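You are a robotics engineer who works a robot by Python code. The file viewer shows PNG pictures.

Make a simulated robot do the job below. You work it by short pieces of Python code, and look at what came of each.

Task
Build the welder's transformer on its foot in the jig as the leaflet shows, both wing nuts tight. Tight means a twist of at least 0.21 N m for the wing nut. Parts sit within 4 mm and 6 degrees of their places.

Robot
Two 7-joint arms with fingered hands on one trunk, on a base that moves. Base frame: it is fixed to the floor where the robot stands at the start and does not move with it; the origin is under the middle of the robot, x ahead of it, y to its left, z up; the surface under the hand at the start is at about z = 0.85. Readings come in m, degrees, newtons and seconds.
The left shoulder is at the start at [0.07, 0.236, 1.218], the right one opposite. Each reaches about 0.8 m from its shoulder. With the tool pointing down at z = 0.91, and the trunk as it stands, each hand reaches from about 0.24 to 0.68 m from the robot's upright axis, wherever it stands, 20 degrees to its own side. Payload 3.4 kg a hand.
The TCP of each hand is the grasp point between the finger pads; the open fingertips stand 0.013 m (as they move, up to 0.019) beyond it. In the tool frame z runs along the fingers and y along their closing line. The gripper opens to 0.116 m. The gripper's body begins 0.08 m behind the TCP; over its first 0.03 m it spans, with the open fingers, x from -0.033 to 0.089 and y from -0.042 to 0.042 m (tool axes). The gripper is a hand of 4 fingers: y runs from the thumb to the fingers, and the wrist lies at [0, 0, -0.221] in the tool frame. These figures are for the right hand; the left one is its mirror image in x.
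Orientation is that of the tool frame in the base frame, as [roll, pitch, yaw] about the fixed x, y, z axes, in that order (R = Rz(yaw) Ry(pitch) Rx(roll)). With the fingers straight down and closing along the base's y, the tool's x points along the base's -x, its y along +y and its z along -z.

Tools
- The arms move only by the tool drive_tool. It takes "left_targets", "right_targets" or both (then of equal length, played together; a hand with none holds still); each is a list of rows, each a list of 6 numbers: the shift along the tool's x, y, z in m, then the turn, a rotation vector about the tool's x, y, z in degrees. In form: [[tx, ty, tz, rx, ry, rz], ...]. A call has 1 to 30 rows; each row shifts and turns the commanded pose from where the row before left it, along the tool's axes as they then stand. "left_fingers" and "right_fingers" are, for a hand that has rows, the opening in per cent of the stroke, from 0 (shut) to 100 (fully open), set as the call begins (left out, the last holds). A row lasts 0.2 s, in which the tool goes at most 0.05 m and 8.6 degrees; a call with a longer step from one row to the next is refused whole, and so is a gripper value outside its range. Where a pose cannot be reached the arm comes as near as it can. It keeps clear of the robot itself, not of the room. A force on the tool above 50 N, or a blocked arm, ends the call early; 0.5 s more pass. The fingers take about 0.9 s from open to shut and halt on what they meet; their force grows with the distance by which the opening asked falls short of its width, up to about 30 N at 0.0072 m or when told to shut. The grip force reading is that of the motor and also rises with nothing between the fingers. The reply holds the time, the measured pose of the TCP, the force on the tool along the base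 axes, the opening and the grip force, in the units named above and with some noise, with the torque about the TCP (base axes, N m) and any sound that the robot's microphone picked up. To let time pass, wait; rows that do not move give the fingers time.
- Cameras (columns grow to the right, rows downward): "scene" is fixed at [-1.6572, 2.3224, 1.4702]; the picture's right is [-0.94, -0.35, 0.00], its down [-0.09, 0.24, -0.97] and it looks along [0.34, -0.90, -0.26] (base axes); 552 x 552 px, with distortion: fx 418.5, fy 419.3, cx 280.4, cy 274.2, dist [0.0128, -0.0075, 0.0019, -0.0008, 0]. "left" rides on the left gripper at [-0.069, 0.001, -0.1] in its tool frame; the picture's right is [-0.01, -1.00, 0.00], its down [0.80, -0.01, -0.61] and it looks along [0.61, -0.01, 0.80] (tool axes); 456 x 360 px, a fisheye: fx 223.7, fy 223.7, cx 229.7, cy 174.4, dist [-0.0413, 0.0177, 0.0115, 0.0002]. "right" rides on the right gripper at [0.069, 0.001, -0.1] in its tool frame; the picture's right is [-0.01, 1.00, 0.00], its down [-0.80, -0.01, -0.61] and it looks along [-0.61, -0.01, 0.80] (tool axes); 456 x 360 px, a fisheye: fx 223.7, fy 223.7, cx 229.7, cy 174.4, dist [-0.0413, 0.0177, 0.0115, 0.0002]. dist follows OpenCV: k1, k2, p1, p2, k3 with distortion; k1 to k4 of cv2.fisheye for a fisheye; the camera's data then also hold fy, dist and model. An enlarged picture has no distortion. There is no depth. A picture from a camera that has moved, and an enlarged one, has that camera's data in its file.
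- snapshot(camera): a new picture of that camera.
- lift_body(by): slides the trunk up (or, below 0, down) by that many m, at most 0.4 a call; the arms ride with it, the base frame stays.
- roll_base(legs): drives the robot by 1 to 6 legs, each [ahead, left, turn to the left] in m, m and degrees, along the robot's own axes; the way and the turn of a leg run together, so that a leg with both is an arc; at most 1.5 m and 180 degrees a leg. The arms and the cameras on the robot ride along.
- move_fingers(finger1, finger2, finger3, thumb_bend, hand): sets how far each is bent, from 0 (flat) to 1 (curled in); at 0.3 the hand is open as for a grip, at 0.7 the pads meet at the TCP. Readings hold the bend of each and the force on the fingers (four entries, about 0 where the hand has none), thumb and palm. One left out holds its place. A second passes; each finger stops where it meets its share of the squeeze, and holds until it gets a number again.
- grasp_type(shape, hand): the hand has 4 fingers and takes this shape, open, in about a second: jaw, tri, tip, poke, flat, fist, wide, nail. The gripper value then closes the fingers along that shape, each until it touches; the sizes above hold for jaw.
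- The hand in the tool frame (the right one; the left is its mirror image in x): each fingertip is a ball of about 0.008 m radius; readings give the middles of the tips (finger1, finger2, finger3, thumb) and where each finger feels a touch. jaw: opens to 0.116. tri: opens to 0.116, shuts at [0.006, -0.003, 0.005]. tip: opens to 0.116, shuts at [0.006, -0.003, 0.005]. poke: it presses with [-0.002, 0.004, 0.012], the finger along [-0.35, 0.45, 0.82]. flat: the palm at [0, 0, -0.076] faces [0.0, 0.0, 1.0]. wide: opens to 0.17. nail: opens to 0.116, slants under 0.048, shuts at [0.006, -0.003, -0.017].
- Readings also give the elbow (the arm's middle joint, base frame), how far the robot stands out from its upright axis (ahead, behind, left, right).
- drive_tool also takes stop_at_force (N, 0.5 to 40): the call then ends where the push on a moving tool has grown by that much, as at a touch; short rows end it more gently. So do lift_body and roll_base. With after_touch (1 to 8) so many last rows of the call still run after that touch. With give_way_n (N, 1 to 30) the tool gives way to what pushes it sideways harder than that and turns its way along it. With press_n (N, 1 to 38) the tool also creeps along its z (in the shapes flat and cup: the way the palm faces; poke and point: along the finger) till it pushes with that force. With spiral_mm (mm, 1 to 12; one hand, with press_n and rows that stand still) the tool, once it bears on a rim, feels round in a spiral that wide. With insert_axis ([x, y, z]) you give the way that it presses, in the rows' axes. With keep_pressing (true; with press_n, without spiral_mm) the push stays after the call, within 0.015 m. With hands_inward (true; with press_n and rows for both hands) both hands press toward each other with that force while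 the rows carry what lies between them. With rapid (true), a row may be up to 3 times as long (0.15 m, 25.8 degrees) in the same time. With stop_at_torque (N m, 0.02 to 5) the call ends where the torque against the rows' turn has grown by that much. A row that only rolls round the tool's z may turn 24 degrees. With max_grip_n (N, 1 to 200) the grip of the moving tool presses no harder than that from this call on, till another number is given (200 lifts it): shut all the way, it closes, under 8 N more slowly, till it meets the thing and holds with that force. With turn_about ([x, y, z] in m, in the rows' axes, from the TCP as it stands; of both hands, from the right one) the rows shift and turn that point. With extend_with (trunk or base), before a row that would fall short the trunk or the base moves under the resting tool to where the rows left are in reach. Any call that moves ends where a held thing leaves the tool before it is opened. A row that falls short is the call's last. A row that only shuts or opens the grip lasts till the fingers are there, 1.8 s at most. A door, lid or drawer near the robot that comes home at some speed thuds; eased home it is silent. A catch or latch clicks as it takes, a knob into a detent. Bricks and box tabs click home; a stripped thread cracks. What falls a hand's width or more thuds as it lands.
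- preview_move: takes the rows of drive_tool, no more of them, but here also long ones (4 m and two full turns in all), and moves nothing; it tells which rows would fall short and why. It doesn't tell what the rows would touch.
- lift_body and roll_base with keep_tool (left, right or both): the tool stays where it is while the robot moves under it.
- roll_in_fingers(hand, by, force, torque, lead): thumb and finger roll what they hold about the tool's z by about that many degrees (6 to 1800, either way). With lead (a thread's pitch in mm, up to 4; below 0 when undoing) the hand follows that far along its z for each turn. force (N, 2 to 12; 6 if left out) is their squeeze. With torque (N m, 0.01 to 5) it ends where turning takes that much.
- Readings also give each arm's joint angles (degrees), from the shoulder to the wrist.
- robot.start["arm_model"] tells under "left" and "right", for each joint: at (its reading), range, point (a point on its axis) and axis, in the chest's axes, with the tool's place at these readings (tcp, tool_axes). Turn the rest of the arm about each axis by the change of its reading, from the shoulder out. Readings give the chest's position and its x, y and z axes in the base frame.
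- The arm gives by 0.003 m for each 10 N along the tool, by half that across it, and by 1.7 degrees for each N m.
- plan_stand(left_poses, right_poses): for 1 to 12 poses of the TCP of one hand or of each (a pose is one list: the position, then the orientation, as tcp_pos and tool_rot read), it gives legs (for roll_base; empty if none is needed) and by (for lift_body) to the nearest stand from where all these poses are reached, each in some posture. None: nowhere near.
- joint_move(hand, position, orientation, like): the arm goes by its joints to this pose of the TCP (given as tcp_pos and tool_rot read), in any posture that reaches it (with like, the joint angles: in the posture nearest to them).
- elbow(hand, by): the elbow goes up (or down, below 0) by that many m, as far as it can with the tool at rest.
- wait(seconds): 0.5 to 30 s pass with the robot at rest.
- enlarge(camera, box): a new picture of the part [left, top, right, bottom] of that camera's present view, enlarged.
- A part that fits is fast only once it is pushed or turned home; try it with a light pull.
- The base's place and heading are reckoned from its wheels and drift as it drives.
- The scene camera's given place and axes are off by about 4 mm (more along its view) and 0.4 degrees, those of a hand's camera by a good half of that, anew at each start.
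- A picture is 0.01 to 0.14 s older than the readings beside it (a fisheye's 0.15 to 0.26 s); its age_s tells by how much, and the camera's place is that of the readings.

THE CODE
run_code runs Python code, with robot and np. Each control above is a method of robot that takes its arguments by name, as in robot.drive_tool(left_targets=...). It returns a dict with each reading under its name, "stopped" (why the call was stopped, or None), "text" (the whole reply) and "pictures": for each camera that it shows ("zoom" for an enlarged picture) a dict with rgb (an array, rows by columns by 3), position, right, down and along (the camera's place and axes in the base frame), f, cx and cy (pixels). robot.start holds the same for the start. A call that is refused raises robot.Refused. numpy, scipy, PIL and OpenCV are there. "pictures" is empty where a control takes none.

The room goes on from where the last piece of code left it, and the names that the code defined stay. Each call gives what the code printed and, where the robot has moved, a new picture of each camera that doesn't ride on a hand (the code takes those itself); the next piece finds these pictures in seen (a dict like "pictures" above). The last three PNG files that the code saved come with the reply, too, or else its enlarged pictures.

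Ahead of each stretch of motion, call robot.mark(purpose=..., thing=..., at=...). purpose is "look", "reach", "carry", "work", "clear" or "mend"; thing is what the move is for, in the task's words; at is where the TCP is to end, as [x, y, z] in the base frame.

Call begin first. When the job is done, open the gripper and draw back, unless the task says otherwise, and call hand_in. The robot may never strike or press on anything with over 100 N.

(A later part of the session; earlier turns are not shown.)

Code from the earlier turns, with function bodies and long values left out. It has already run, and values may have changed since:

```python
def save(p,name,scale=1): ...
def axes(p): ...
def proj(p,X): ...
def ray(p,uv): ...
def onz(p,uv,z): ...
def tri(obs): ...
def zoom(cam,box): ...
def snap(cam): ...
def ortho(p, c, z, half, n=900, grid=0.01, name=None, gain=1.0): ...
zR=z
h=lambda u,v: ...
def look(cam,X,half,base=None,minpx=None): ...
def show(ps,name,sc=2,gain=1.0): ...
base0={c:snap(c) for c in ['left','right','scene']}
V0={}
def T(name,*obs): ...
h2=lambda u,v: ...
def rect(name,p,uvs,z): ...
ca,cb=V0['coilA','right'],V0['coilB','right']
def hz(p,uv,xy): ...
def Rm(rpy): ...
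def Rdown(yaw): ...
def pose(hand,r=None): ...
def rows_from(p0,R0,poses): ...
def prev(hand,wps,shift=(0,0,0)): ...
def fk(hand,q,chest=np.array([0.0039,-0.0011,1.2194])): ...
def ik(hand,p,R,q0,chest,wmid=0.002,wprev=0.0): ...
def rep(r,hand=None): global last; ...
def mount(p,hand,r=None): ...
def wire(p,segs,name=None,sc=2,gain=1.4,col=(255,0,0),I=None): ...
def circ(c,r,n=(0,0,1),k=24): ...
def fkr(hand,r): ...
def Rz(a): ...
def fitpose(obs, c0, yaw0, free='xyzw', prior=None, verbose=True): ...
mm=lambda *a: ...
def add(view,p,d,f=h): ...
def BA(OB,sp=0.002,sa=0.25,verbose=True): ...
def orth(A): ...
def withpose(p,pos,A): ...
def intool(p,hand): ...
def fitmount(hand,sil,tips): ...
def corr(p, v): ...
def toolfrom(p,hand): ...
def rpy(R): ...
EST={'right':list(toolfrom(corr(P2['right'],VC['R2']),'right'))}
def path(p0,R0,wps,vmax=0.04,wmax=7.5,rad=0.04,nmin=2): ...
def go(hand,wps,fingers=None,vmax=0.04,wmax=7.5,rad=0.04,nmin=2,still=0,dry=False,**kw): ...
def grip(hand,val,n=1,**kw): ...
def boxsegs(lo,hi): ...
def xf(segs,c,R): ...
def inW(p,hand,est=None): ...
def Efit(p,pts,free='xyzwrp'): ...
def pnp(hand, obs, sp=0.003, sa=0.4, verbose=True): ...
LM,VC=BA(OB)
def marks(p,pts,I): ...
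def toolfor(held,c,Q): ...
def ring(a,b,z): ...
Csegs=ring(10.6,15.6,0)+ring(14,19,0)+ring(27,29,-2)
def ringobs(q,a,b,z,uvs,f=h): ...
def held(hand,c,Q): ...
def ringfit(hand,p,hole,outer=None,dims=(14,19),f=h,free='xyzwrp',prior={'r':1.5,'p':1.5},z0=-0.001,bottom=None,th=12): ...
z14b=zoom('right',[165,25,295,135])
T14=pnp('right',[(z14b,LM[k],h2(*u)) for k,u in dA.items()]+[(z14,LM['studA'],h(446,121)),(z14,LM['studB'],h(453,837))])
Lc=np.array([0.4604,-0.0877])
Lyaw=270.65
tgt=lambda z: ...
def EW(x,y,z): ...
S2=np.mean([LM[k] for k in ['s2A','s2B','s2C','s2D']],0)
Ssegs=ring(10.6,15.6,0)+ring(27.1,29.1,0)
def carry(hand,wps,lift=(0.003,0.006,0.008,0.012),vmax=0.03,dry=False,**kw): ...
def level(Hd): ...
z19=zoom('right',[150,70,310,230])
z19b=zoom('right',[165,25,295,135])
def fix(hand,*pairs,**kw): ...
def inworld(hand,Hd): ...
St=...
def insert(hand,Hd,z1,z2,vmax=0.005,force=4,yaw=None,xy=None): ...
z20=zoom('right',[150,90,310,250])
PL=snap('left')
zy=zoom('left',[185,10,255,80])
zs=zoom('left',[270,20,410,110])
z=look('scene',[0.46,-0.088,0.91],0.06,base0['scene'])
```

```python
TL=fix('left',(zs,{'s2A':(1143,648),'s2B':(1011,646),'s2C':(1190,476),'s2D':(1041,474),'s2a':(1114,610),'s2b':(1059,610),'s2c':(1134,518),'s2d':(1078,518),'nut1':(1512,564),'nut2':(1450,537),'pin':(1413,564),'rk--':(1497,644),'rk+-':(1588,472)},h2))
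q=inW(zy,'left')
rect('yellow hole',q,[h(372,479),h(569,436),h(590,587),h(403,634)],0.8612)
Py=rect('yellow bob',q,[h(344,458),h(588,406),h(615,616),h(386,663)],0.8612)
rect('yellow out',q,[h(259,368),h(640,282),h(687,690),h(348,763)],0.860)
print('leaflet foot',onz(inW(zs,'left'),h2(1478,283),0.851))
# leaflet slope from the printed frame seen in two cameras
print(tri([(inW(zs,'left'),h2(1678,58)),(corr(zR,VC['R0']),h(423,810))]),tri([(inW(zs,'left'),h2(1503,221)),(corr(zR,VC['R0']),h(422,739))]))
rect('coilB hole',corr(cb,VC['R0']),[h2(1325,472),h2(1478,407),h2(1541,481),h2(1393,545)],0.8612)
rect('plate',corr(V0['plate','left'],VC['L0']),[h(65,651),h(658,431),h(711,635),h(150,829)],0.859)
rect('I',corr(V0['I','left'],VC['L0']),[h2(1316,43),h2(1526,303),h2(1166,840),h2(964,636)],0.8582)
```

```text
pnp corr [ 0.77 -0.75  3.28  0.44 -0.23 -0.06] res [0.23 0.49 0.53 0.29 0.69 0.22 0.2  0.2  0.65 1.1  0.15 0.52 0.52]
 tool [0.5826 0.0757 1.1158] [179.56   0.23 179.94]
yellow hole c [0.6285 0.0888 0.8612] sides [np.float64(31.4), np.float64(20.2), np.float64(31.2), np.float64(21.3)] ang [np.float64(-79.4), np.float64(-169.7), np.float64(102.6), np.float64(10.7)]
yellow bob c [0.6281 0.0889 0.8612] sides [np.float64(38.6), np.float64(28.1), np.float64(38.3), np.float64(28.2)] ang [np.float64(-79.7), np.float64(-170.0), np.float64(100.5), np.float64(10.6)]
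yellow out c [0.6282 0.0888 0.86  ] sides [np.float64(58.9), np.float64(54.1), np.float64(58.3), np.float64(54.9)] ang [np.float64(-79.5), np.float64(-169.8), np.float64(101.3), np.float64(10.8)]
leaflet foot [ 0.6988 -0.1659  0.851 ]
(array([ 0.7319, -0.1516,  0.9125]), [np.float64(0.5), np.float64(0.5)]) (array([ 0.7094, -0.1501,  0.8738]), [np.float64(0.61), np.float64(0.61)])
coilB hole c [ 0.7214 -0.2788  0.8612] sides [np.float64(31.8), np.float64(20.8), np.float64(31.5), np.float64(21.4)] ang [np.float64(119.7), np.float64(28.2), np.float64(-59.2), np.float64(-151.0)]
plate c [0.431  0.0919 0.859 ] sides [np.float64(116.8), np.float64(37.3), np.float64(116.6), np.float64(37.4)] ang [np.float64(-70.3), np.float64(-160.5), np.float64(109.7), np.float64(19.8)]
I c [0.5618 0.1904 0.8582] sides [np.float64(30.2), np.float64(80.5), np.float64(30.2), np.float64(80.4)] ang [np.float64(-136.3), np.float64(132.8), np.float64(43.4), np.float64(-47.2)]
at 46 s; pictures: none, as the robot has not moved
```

```python
def go2(wl,wr,fl=None,fr=None,vmax=0.04,dry=False,delay=(0,0),**kw):
    pl_=path(*EST['left'],wl,vmax) if not isinstance(wl,dict) else wl['ps']; pr_=path(*EST['right'],wr,vmax) if not isinstance(wr,dict) else wr['ps']
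    rl=[[0.]*6]*delay[0]+rows_from(*EST['left'],pl_); rr=[[0.]*6]*delay[1]+rows_from(*EST['right'],pr_); n=max(len(rl),len(rr))
    rl+=[[0.]*6]*(n-len(rl)); rr+=[[0.]*6]*(n-len(rr))
    if dry:
        print(n,robot.preview_move(left_targets=rl,right_targets=rr)['text']); print(np.array([p for p,R in pl_]));print(np.array([p for p,R in pr_])); return
    a=dict(left_targets=rl,right_targets=rr,**kw)
    if fl is not None: a['left_fingers']=fl
    if fr is not None: a['right_fingers']=fr
    r=rep(robot.drive_tool(**a))
    if not r['stopped']: EST['left']=list(pl_[-1]); EST['right']=list(pr_[-1])
    return r
EST['left']=[np.array([0.5826,0.0757,1.1145]),Rdown(179.95)]
EST['right'][1]=Rdown(272.2)
cY=np.array([0.6283,0.0888]); yawY=190.4; cB=np.array([0.7214,-0.2788]); yawB=209.8
p,R=EST['right']
wr=[(np.r_[p[:2],0.988],272,0.025),(np.r_[0.66,-0.25,0.98],222,0.05),(np.r_[cB,0.915],yawB)]
wl=[(np.r_[cY,0.915],yawY)]
go2(wl,wr,dry=True,delay=(3,0))
```

```text
13 every row is in reach
left fingertips at the last pose, as now bent (base frame): [[0.634, 0.158, 0.909], [0.596, 0.152, 0.909], [0.62, 0.022, 0.909], [0.658, 0.029, 0.909]]
right fingertips at the last pose, as now bent (base frame): [[0.683, -0.249, 0.911], [0.716, -0.231, 0.913], [0.761, -0.309, 0.913], [0.728, -0.328, 0.912]]
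[[0.587  0.077  1.0954]
 [0.5949 0.0792 1.0607]
 [0.6029 0.0815 1.026 ]
 [0.6108 0.0838 0.9913]
 [0.6188 0.0861 0.9566]
 [0.6251 0.0879 0.9289]
 [0.6283 0.0888 0.915 ]]
[[ 0.4609 -0.088   0.9182]
 [ 0.4609 -0.088   0.9572]
 [ 0.4715 -0.0966  0.9858]
 [ 0.4969 -0.1173  0.9866]
 [ 0.526  -0.141   0.9854]
 [ 0.5551 -0.1646  0.9842]
 [ 0.5842 -0.1883  0.983 ]
 [ 0.6133 -0.212   0.9819]
 [ 0.6387 -0.2321  0.9791]
 [ 0.663  -0.2489  0.9696]
 [ 0.6908 -0.2645  0.9474]
 [ 0.7112 -0.274   0.9258]
 [ 0.7214 -0.2788  0.915 ]]
at 46 s; pictures: scene
```

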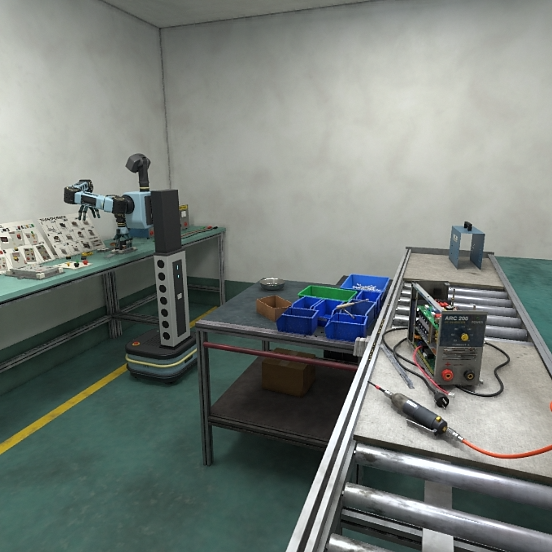

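```python
robot.mark(purpose='reach',thing='yellow coil (left hand) and second copper coil (right hand)',at=[float(cY[0]),float(cY[1]),0.862])
r=go2(wl,wr,fl=64,delay=(3,0))
z21=zoom('left',[160,60,300,180]); z22=zoom('right',[160,60,300,180])
A=wire(inW(z21,'left'),xf(Csegs,np.r_[cY,0.8612],Rz(yawY)),gain=1.0); B=wire(inW(z22,'right'),xf(Csegs,np.r_[cB,0.8612],Rz(yawB)))
show([np.array(A),np.array(B)],'a.png',1)
z=look('scene',[0.52,-0.03,0.92],0.14,base0['scene']);show([z],'b.png',1.6,1.3)
```

```text
t 49.9 stopped None
left [0.6289, 0.0913, 0.9126] [-180.0, 0.1, -169.7] F [0.0, 0.1, 0.4] T [0.02, 0.02, -0.01] w 0.0744 gf 0.2 ff [0.0, 0.1, 0.0, 0.0, 0.0, 0.0]
  q [85.2, 25.6, -98.7, 83.1, -93.3, 78.7, -21.5] tips [[-0.0189, 0.045, 0.0052], [0.0193, 0.0453, 0.0045], [0.0198, -0.0448, 0.0043], [-0.0192, -0.0445, 0.0054]]
right [0.7223, -0.2785, 0.9153] [-179.9, 0.2, -150.0] F [-0.3, 0.4, -0.1] T [0.02, 0.02, 0.01] w 0.0734 gf 0.1 ff [0.1, 0.0, 0.0, 0.0, 0.0, 0.1]
  q [78.3, 32.2, -83.8, 53.1, -98.1, 83.7, 80.9] tips [[0.0187, 0.0452, 0.0051], [-0.0193, 0.0457, 0.0044], [-0.0195, -0.045, 0.0037], [0.0185, -0.0454, 0.0036]]
  > left joints allow a turn about the tool's z of: [150.0, -190.0]
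  > right joints allow a turn about the tool's z of: [90.0, -250.0]
at 50 s; pictures: scene, a.png, b.png
```

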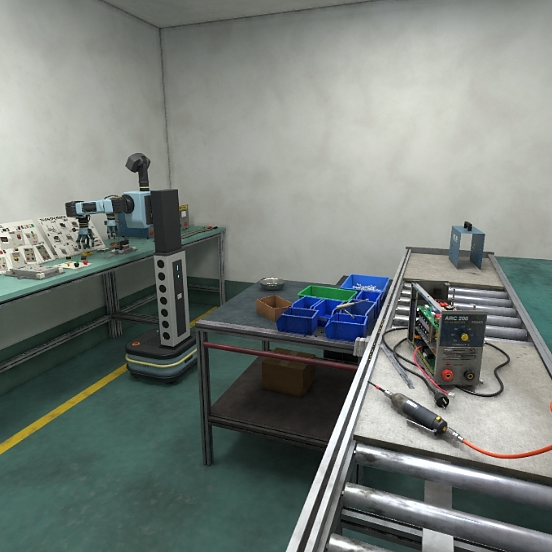

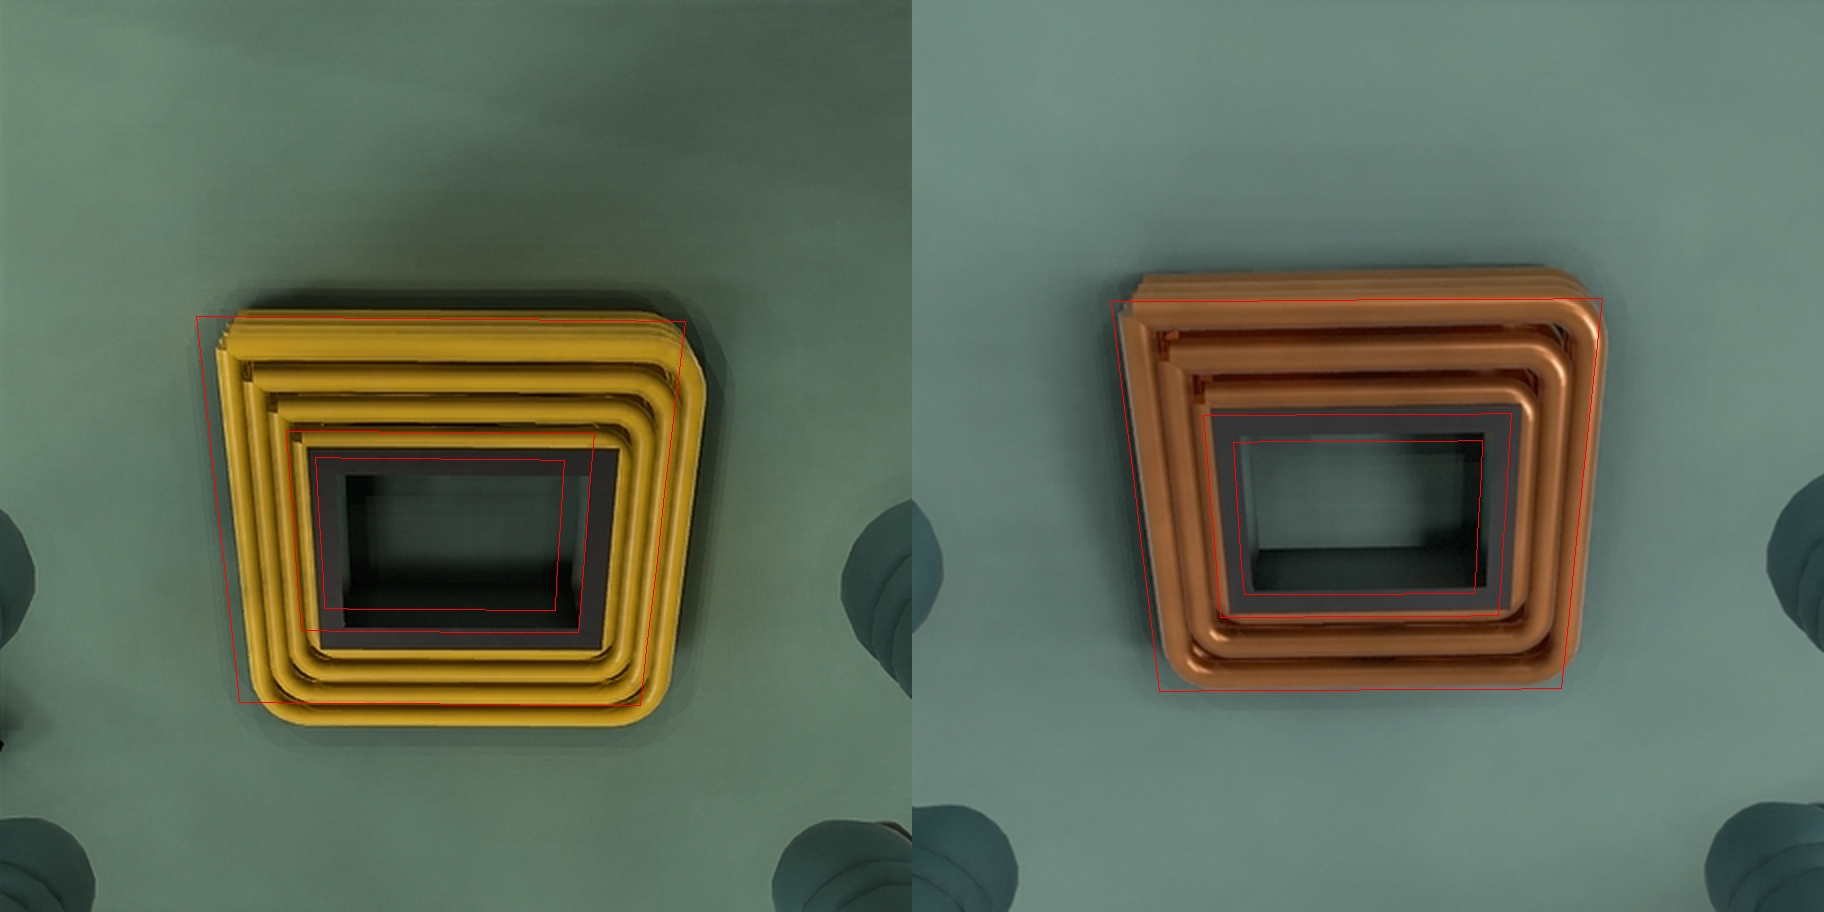

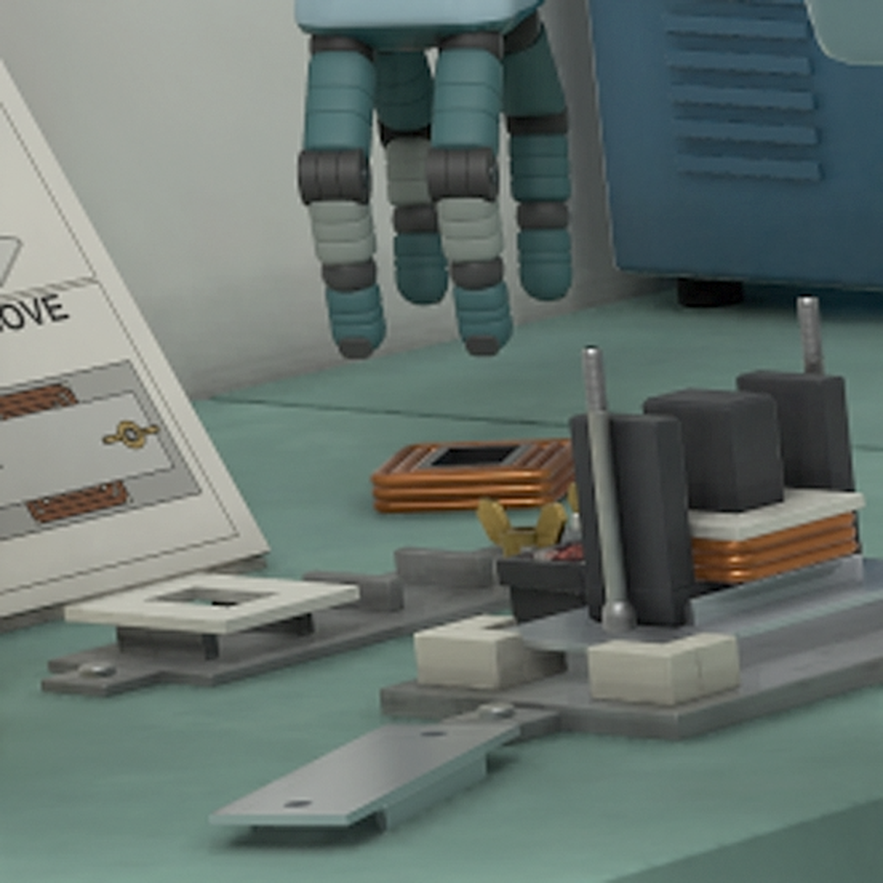

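```python
Yt=ringfit('left',z21,[(338,475),(588,476),(578,627),(346,627)],[(307,447),(620,450),(602,650),(322,649)],z0=0.054,prior={'r':.2,'p':.2})
c,Q=inworld('left',Yt)
gY=np.r_[c[:2],c[2]+0.0012]
r=go('left',[(gY,rpy(Q)[2])],vmax=0.018)
z23=zoom('left',[140,95,320,215]); show([z23],'a.png',2,1.0)
```

```text
pose [0.628  0.0858 0.8644] yaw 10.69 tilt -0.01 0.03 res mm [0.1  0.17 0.08 0.09 0.18 0.11 0.05 0.07]
 in tool [ 0.0008 -0.0029  0.0506] [ 0.01  0.03 -0.29]
 part in W [0.628  0.0858 0.8644] [   0.01   -0.03 -169.31]
t 51.3 stopped None
left [0.627, 0.0869, 0.8644] [179.9, -0.2, -169.4] F [-0.3, -0.7, 0.0] T [0.0, 0.01, -0.01] w 0.0744 gf 0.0 ff [0.1, 0.0, 0.0, 0.0, 0.0, 0.0]
  q [80.4, 23.2, -100.7, 78.8, -96.1, 74.2, -21.9] tips [[-0.0189, 0.045, 0.0052], [0.0193, 0.0453, 0.0045], [0.0198, -0.0448, 0.0043], [-0.0192, -0.0445, 0.0054]]
  > left joints allow a turn about the tool's z of: [150.0, -190.0]
  est [0.628  0.0858 0.8656] [-180.      0.   -169.31]
at 51 s; pictures: scene, a.png
```

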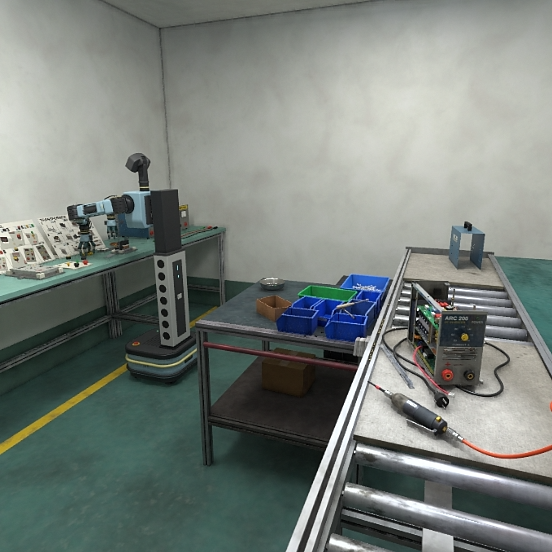

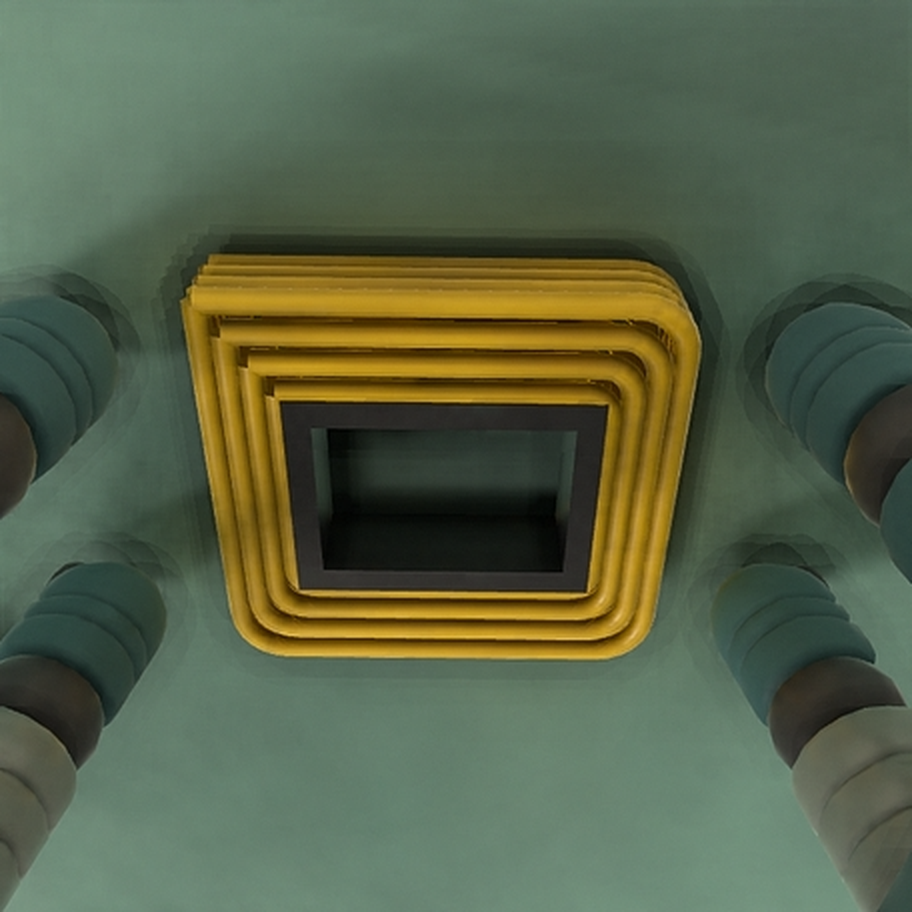

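```python
Yt=ringfit('left',z23,[(311,428),(577,430),(563,572),(322,570)],[(280,402),(609,405),(588,592),(299,589)],z0=0.001,prior={'r':.2,'p':.2})
```

```text
pose [0.6289 0.0855 0.8608] yaw 10.54 tilt 0.01 -0.04 res mm [0.06 0.03 0.03 0.16 0.11 0.02 0.15 0.11]
 in tool [-0.0008 -0.0004  0.0048] [-0.01 -0.04  0.15]
at 51 s; pictures: none, as the robot has not moved
```

```python
def close(hand,d_,force,n=7):
    p,R=EST[hand]
    r=rep(robot.drive_tool(**{hand+'_targets':[list(d_)+[0,0,0]]+[[0]*6]*n,hand+'_fingers':0},max_grip_n=force),hand); EST[hand][0]=p+R@np.array(d_)
    print(' touch',r.get(hand+'_touch')); return r
r=close('left',[-0.0005,-0.0003,0.0037],10)
z24=zoom('left',[140,95,320,215]); show([z24],'a.png',2,1.0)
```

```text
t 53.5 stopped None
left [0.6272, 0.0849, 0.8637] [-179.9, 0.1, -169.3] F [-0.1, -0.9, 5.4] T [-0.04, -0.03, 0.02] w 0.0553 gf 10.0 ff [2.3, 2.4, 3.2, 0.1, 2.4, 0.1]
  q [80.2, 22.9, -100.7, 78.3, -96.2, 73.8, -22.0] tips [[-0.019, 0.0377, 0.0041], [0.0182, 0.0375, 0.0046], [0.0182, -0.0355, 0.0045], [-0.0182, -0.0338, 0.0053]]
  > left joints allow a turn about the tool's z of: [150.0, -190.0]
 touch [[-0.0183, 0.0388, 0.0111], [0.018, 0.0338, 0.0076], [0.0177, -0.0383, 0.0129], [-0.0193, -0.0314, 0.0078]]
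at 54 s; pictures: scene, a.png
```

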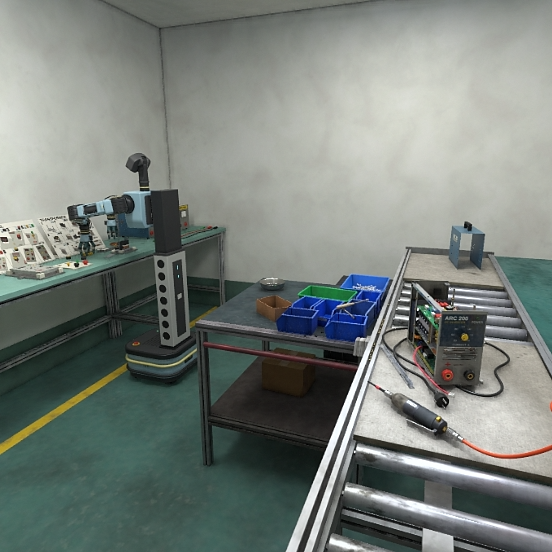

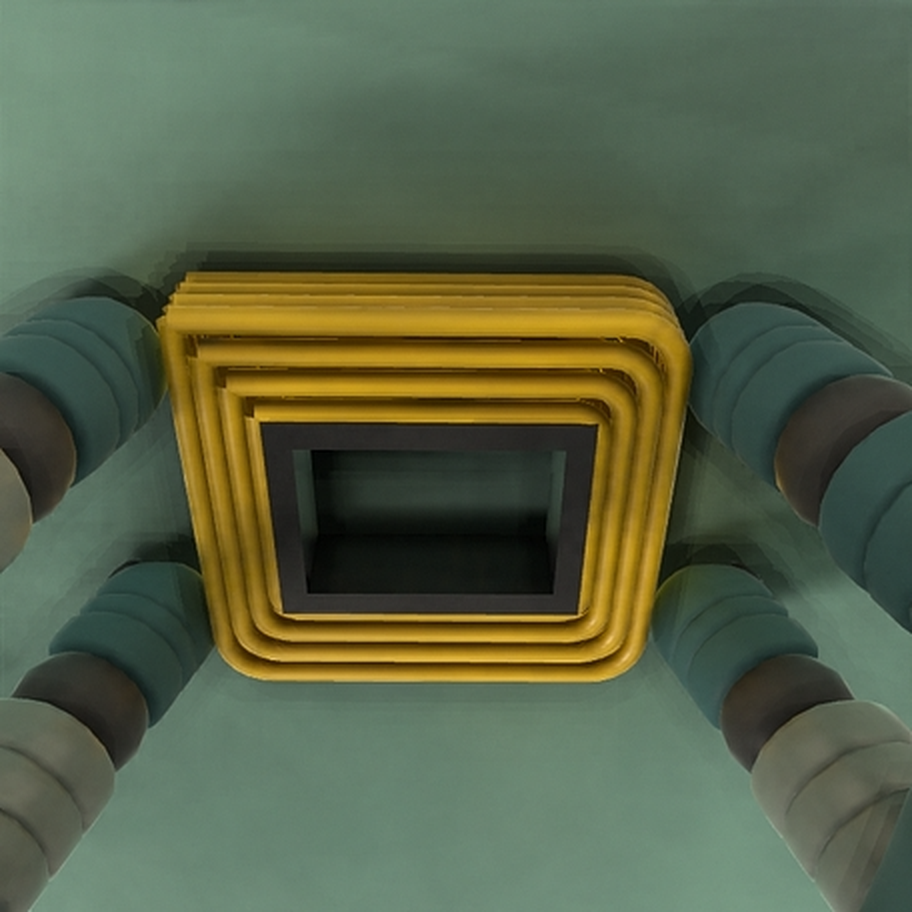

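```python
robot.mark(purpose='carry',thing='yellow coil onto the core',at=[0.4604,-0.0877,0.908])
r=rep(robot.drive_tool(left_targets=[[0,0,-0.002,0,0,0]]+[[0]*6]*3),'left'); EST['left'][0]=EST['left'][0]+[0,0,0.002]; print(r.get('left_touch'))
z24=zoom('left',[140,95,320,215]); show([z24],'a.png',2,1.0)
```

```text
t 54.5 stopped None
left [0.6272, 0.0852, 0.8635] [179.9, -0.2, -169.2] F [-0.2, -0.8, 0.9] T [-0.05, 0.0, -0.01] w 0.0527 gf 10.0 ff [8.1, 8.4, 8.8, 0.0, 9.3, 0.0]
  q [80.2, 22.9, -100.7, 78.3, -96.1, 74.0, -22.0] tips [[-0.0188, 0.0359, 0.0043], [0.0183, 0.035, 0.0033], [0.0191, -0.0345, 0.0045], [-0.0194, -0.0325, 0.004]]
  > left joints allow a turn about the tool's z of: [150.0, -190.0]
[[-0.0188, 0.0314, 0.0045], [0.0175, 0.0295, 0.0051], [0.0177, -0.0304, 0.0058], [-0.019, -0.0278, 0.0052]]
at 55 s; pictures: scene, a.png
```

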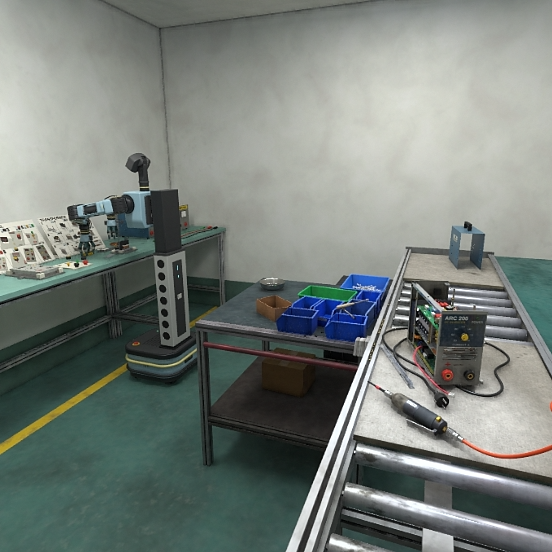

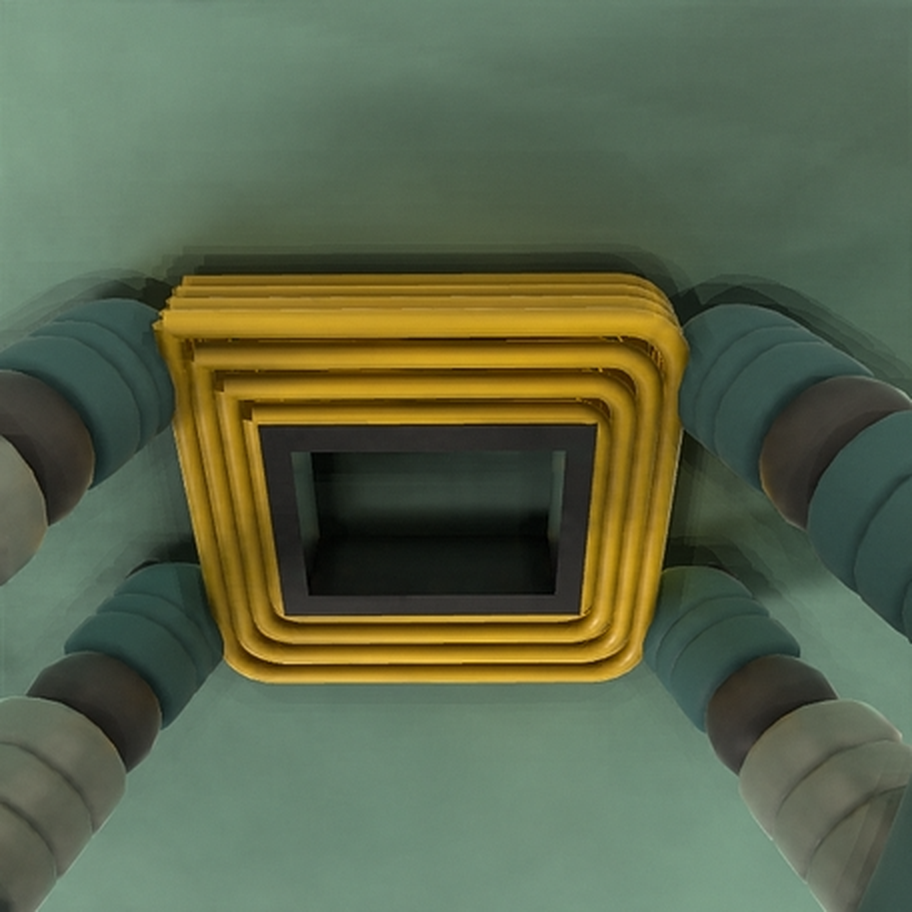

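```python
Yt=ringfit('left',z24,[(290,451),(567,450),(556,595),(306,595)],[(258,425),(597,425),(581,614),(284,615)],z0=0.001,prior={'r':1,'p':1})
R=EST['left'][1]; EST['left'][0]=np.r_[0.6283,0.0880,0.8614]-R@Yt[0]; print(EST['left'][0])
tp,tR=toolfor(level(Yt),np.r_[Lc,0.951],Rz(Lyaw)); print(tp,rpy(tR))
wp=[(np.r_[0.60,0.065,0.975],205,0.05),(np.r_[0.464,-0.083,0.985],tR,0.02),(tp,tR)]
carry('left',wp,dry=True)
r=carry('left',wp)
z25=zoom('left',[150,70,310,230]); z25b=zoom('left',[165,25,295,135])
show([z25,z25b],'a.png',2,1.2)
```

```text
pose [0.6292 0.0869 0.8641] yaw 11.40 tilt -0.07 -0.27 res mm [0.05 0.11 0.11 0.22 0.14 0.2  0.13 0.05]
 in tool [-0.0009  0.0012 -0.0002] [ 0.07 -0.27 -0.71]
[0.6277 0.0867 0.8612]
[ 0.4616 -0.0886  0.9508] [-180.      0.    -90.06]
19 every row is in reach
[[ 0.6277  0.0867  0.8642]
 [ 0.6277  0.0867  0.8702]
 [ 0.6277  0.0867  0.8782]
 [ 0.6277  0.0867  0.8902]
 [ 0.623   0.083   0.9046]
 [ 0.6144  0.0763  0.9307]
 [ 0.6034  0.0667  0.9548]
 [ 0.5889  0.0523  0.9699]
 [ 0.5791  0.042   0.9748]
 [ 0.5665  0.0286  0.9774]
 [ 0.5517  0.0125  0.9785]
 [ 0.5369 -0.0036  0.9796]
 [ 0.5221 -0.0198  0.9807]
 [ 0.5073 -0.0359  0.9818]
 [ 0.4925 -0.052   0.9829]
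 [ 0.4777 -0.0681  0.984 ]
 [ 0.468  -0.0789  0.9814]
 [ 0.4624 -0.0868  0.962 ]
 [ 0.4616 -0.0886  0.9508]]
t 58.9 stopped None
left [0.4615, -0.0884, 0.9524] [179.9, 0.2, -90.1] F [0.1, 0.9, -1.2] T [-0.06, 0.01, 0.0] w 0.0524 gf 10.0 ff [8.0, 8.3, 7.9, 0.0, 8.5, 0.0]
  q [89.1, 1.3, -97.8, 96.7, -91.9, 82.6, 95.6] tips [[-0.0188, 0.0359, 0.0043], [0.0183, 0.035, 0.0033], [0.0191, -0.0345, 0.0045], [-0.0194, -0.0325, 0.004]]
  > left joints allow a turn about the tool's z of: [260.0, -70.0]
at 59 s; pictures: scene, a.png
```

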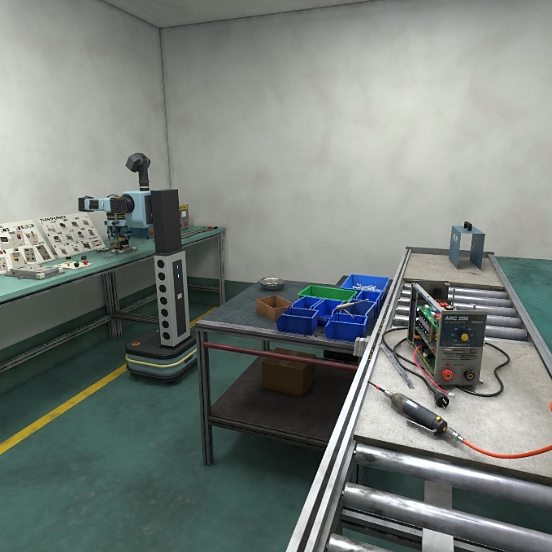

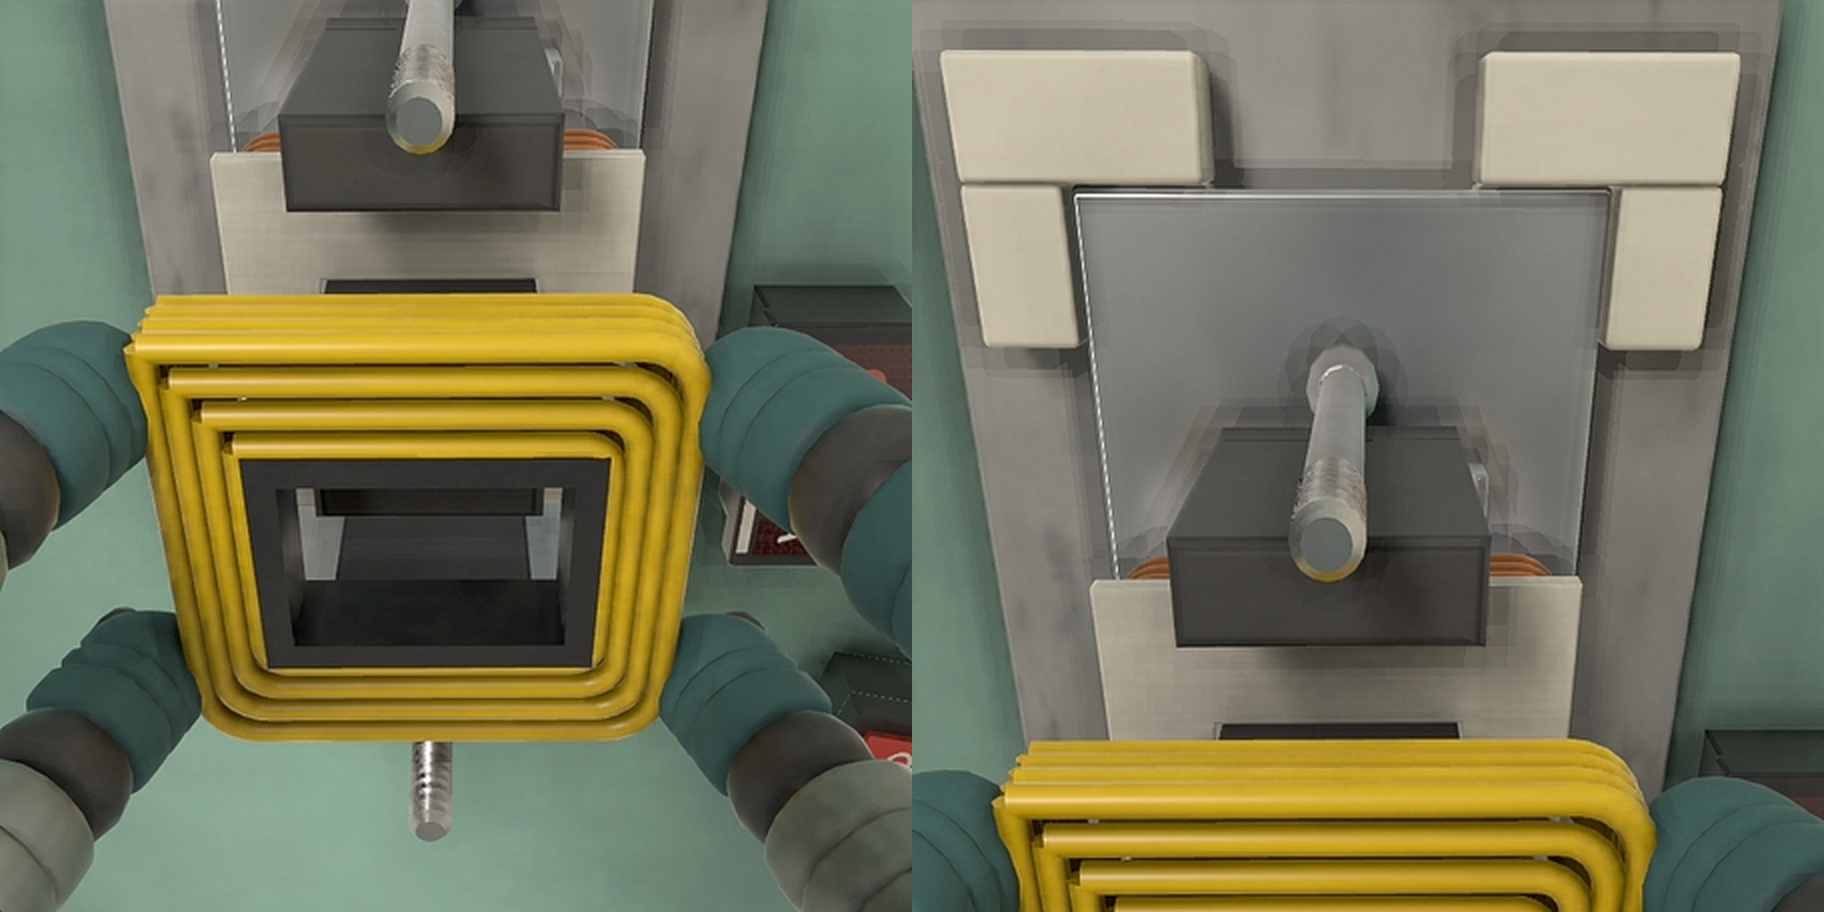

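```python
def mir(k,c): return np.r_[2*np.array(c)-LM[k][:2],LM[k][2]]
for k in ['blk--','blk--o','blk+-','b1','b2','b3','b4','b5']: LM['L'+k]=mir(k,[0.4608,-0.0877])
for k in ['n+','n-','n2+','n2-','m+','m-','m2+','m2-','f+','f-']: LM['L'+k]=mir(k,Lc)
T25=fix('left',(z25b,{'f++':(1611,194),'f-+':(1074,193),'studB':(1327,543),'Lblk--':(1607,349),'Lblk--o':(1482,185),'Lblk+-':(985,346),'Lb1':(1741,53),'Lb2':(940,52),'Lb3':(1700,349),'Lb4':(1080,347),'Lb5':(1207,185),'Ln+':(1166,537),'Ln-':(1490,537),'Ln2+':(1175,647),'Ln2-':(1485,647)},h2),(z25,{'studA':(431,830),'Lm2+':(316,517),'Lm2-':(543,516)},h))
Yt=ringfit('left',z25,[(276,489),(575,488),(563,645),(295,646)],[(240,460),(610,459),(592,667),(269,668)],bottom=[None,None,(557,579),(304,580)])
c,Q=inworld('left',Yt)
print('leg from this view',onz(inW(z25,'left'),h(316,517),0.9276),onz(inW(z25,'left'),h(543,516),0.9276),LM['Lm2+'],LM['Lm2-'])
```

```text
pnp corr [ 0.42 -1.18  1.4   1.08 -0.1   0.08] res [0.4  0.7  0.33 0.2  0.59 0.24 0.1  0.36 0.35 0.25 0.19 0.11 0.05 0.18 0.13 0.35 0.26 0.44]
 tool [ 0.462  -0.0898  0.9522] [-179.9     1.08  -89.98]
pose [ 0.4609 -0.0893  0.9517] yaw 90.76 tilt -0.04 -1.97 res mm [0.06 0.08 0.2  0.17 0.17 0.14 0.19 0.17 0.26 0.29]
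 in tool [-0.0004  0.0011  0.0005] [-0.08 -0.89 -0.74]
 part in W [ 0.4609 -0.0893  0.9517] [  0.04   1.97 -89.24]
leg from this view [ 0.4457 -0.0976  0.9276] [ 0.4756 -0.0972  0.9276] [ 0.4457 -0.0979  0.9276] [ 0.4753 -0.0975  0.9276]
at 59 s; pictures: none, as the robot has not moved
```

```python
EST['left']=[tp.copy(),tR]
T25=fix('left',(z25b,{'studB':(1327,543),'Ln+':(1166,537),'Ln-':(1490,537),'Ln2+':(1175,647),'Ln2-':(1485,647)},h2),(z25,{'studA':(431,830),'Lm2+':(316,517),'Lm2-':(543,516)},h),sa=0.2)
c,Q=inworld('left',Yt); print('coil bottom',c+Q@[0,0,-0.012])
q=inW(z25b,'left'); print('spacer on stack',onz(q,h2(1089,586),0.8945),onz(q,h2(1583,584),0.8945))
```

```text
pnp corr [ 0.41 -1.27  0.55  0.04  0.05  0.02] res [0.05 0.16 0.18 0.05 0.06 0.38 0.19 0.3 ]
 tool [ 0.462  -0.0899  0.9514] [179.95   0.04 -90.04]
 part in W [ 0.4609 -0.0894  0.9509] [ -0.12   0.93 -89.31]
coil bottom [ 0.4608 -0.0892  0.9389]
spacer on stack [ 0.4304 -0.0617  0.8945] [ 0.4893 -0.061   0.8945]
at 59 s; pictures: none, as the robot has not moved
```

```python
r=insert('left',Yt,0.9465,0.902,force=5,xy=Lc+[0.0001,-0.0002])
z26=zoom('left',[150,90,310,250])
z=look('scene',[0.46,-0.088,0.91],0.06,base0['scene'])
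show([z26],'a.png',2,1.2);show([z],'b.png',1.4,1.3)
```

```text
part in W [ 0.4609 -0.0894  0.9509] [ -0.12   0.93 -89.31]
t 61.7 stopped stopped in row 12 (left hand): the force on the tool changed by as much as was asked; the commanded pose now lies on the row's line, as far along as the tool got
left [0.4608, -0.0887, 0.9117] [179.9, 0.2, -90.1] F [-0.7, -1.0, 0.5] T [-0.03, -0.02, -0.02] w 0.0524 gf 9.9 ff [8.6, 9.1, 8.5, 0.1, 9.0, 0.1]
  q [85.5, 0.7, -101.7, 94.9, -95.7, 78.8, 95.2] tips [[-0.0188, 0.0359, 0.0043], [0.0183, 0.035, 0.0033], [0.0191, -0.0345, 0.0045], [-0.0194, -0.0325, 0.004]]
  > left joints allow a turn about the tool's z of: [260.0, -80.0]
  > stopped in row 12 (left hand): the force on the tool changed by as much as was asked; the commanded pose now lies on the row's line, as far along as the tool got
  est [ 0.4613 -0.0902  0.9107] [179.95   0.04 -90.08]
 part in W [ 0.4602 -0.0897  0.9102] [ -0.12   0.93 -89.35]
at 62 s; pictures: scene, a.png, b.png
```

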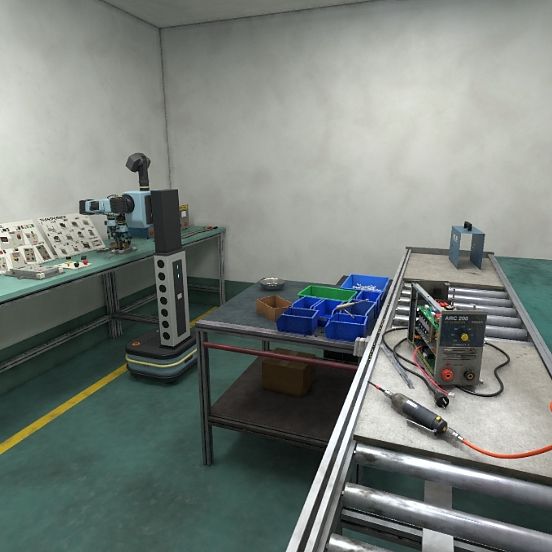

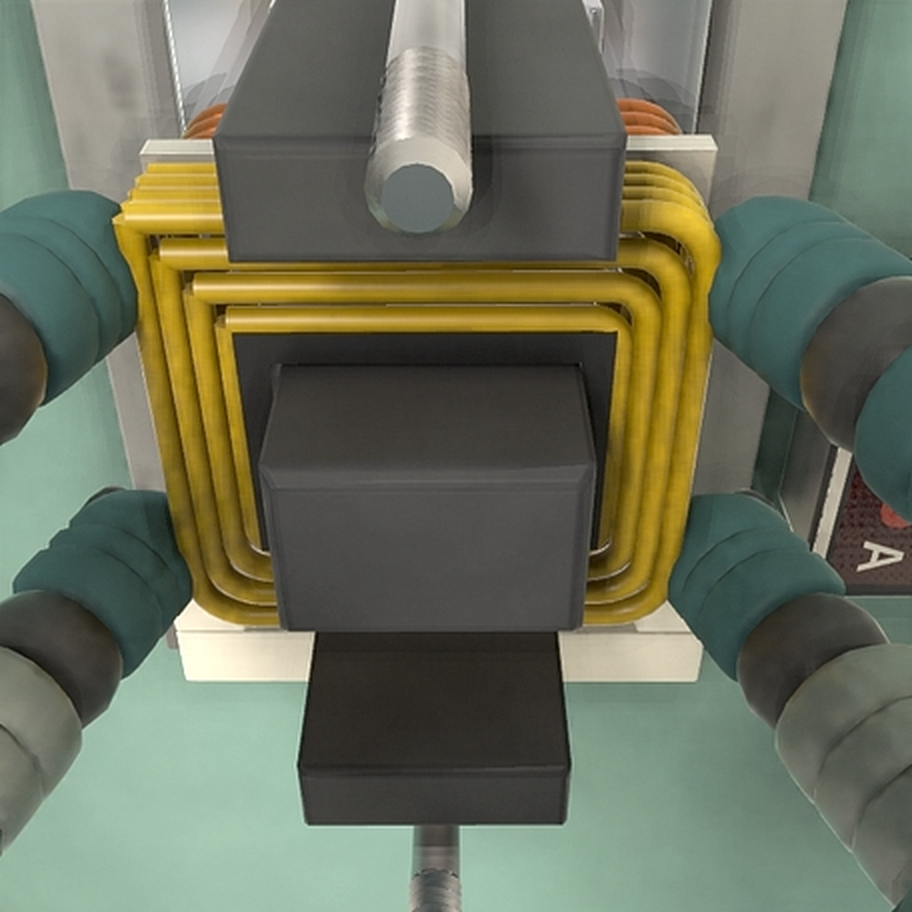

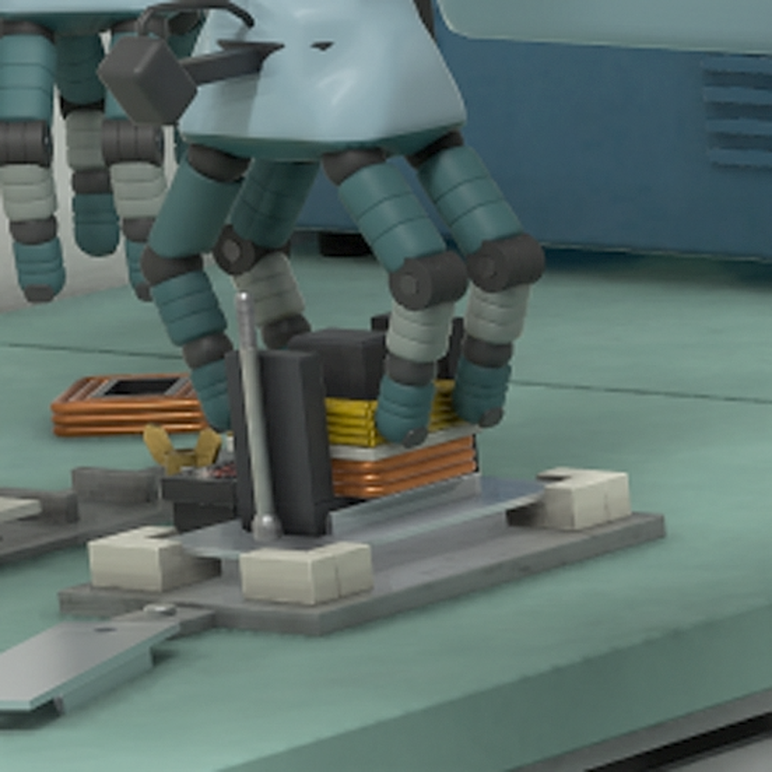

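```python
T26=fix('left',(z26,{'Ln+':(213,137),'Ln-':(628,135),'Ln2+':(228,263),'Ln2-':(616,261),'Lm+':(258,465),'Lm-':(597,464),'Lm2+':(282,631),'Lm2-':(580,630),'Lf+':(297,768),'Lf-':(572,766),'studB':(419,198)},h),sa=0.25)
inworld('left',Yt)
EST['left'][1]=Rdown(rpy(T26[1])[2])
p,R=EST['left']
robot.mark(purpose='clear',thing='yellow coil',at=[float(p[0]),float(p[1]),0.975])
r=grip('left',64)
robot.mark(purpose='reach',thing='second white spacer',at=[0.616,-0.052,0.869])
wp=[(np.r_[p[:2],0.985],270.2,0.025),(np.r_[0.57,-0.063,0.975],270.5,0.04),(np.r_[S2[:2],0.895],270.6)]
ps=go('left',wp,dry=True)
r=go('left',wp)
z27=zoom('left',[150,70,310,210])
wire(inW(z27,'left'),xf(Ssegs,S2,Rz(270.6)),'a.png',gain=1.0)
z=look('scene',[0.5,-0.08,0.9],0.09,base0['scene']);show([z],'b.png',1.4,1.3)
```

```text
pnp corr [-0.38  1.22 -0.4   0.08 -0.04 -0.04] res [0.11 0.02 0.11 0.14 0.14 0.13 0.18 0.2  0.12 0.06 0.13]
 tool [ 0.4609 -0.0889  0.9103] [179.99   0.13 -90.12]
 part in W [ 0.4598 -0.0885  0.9098] [ -0.08   1.01 -89.38]
t 62.8 stopped None
left [0.4611, -0.0875, 0.9119] [179.9, 0.2, -90.1] F [0.0, 0.1, 0.4] T [-0.01, 0.0, -0.01] w 0.073 gf 0.0 ff [0.1, 0.0, 0.0, 0.0, 0.0, 0.0]
  q [85.5, 0.7, -101.8, 95.1, -95.8, 78.8, 95.4] tips [[-0.0188, 0.0465, 0.0038], [0.0184, 0.0454, 0.0043], [0.0187, -0.0451, 0.0046], [-0.0192, -0.0447, 0.0038]]
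  > left joints allow a turn about the tool's z of: [260.0, -80.0]
8 every row is in reach
t 64.9 stopped None
left [0.6163, -0.0507, 0.8971] [179.6, 0.1, -89.5] F [-0.3, 0.6, -0.5] T [0.0, -0.01, -0.03] w 0.0729 gf 0.0 ff [0.0, 0.0, 0.0, 0.0, 0.0, 0.0]
  q [82.4, -1.0, -99.4, 61.4, -92.3, 78.3, 63.7] tips [[-0.0188, 0.0465, 0.0038], [0.0184, 0.0454, 0.0043], [0.0187, -0.0451, 0.0046], [-0.0192, -0.0447, 0.0038]]
  > left joints allow a turn about the tool's z of: [230.0, -110.0]
  est [ 0.616 -0.052  0.895] [180.    0.  -89.4]
at 65 s; pictures: scene, a.png, b.png
```

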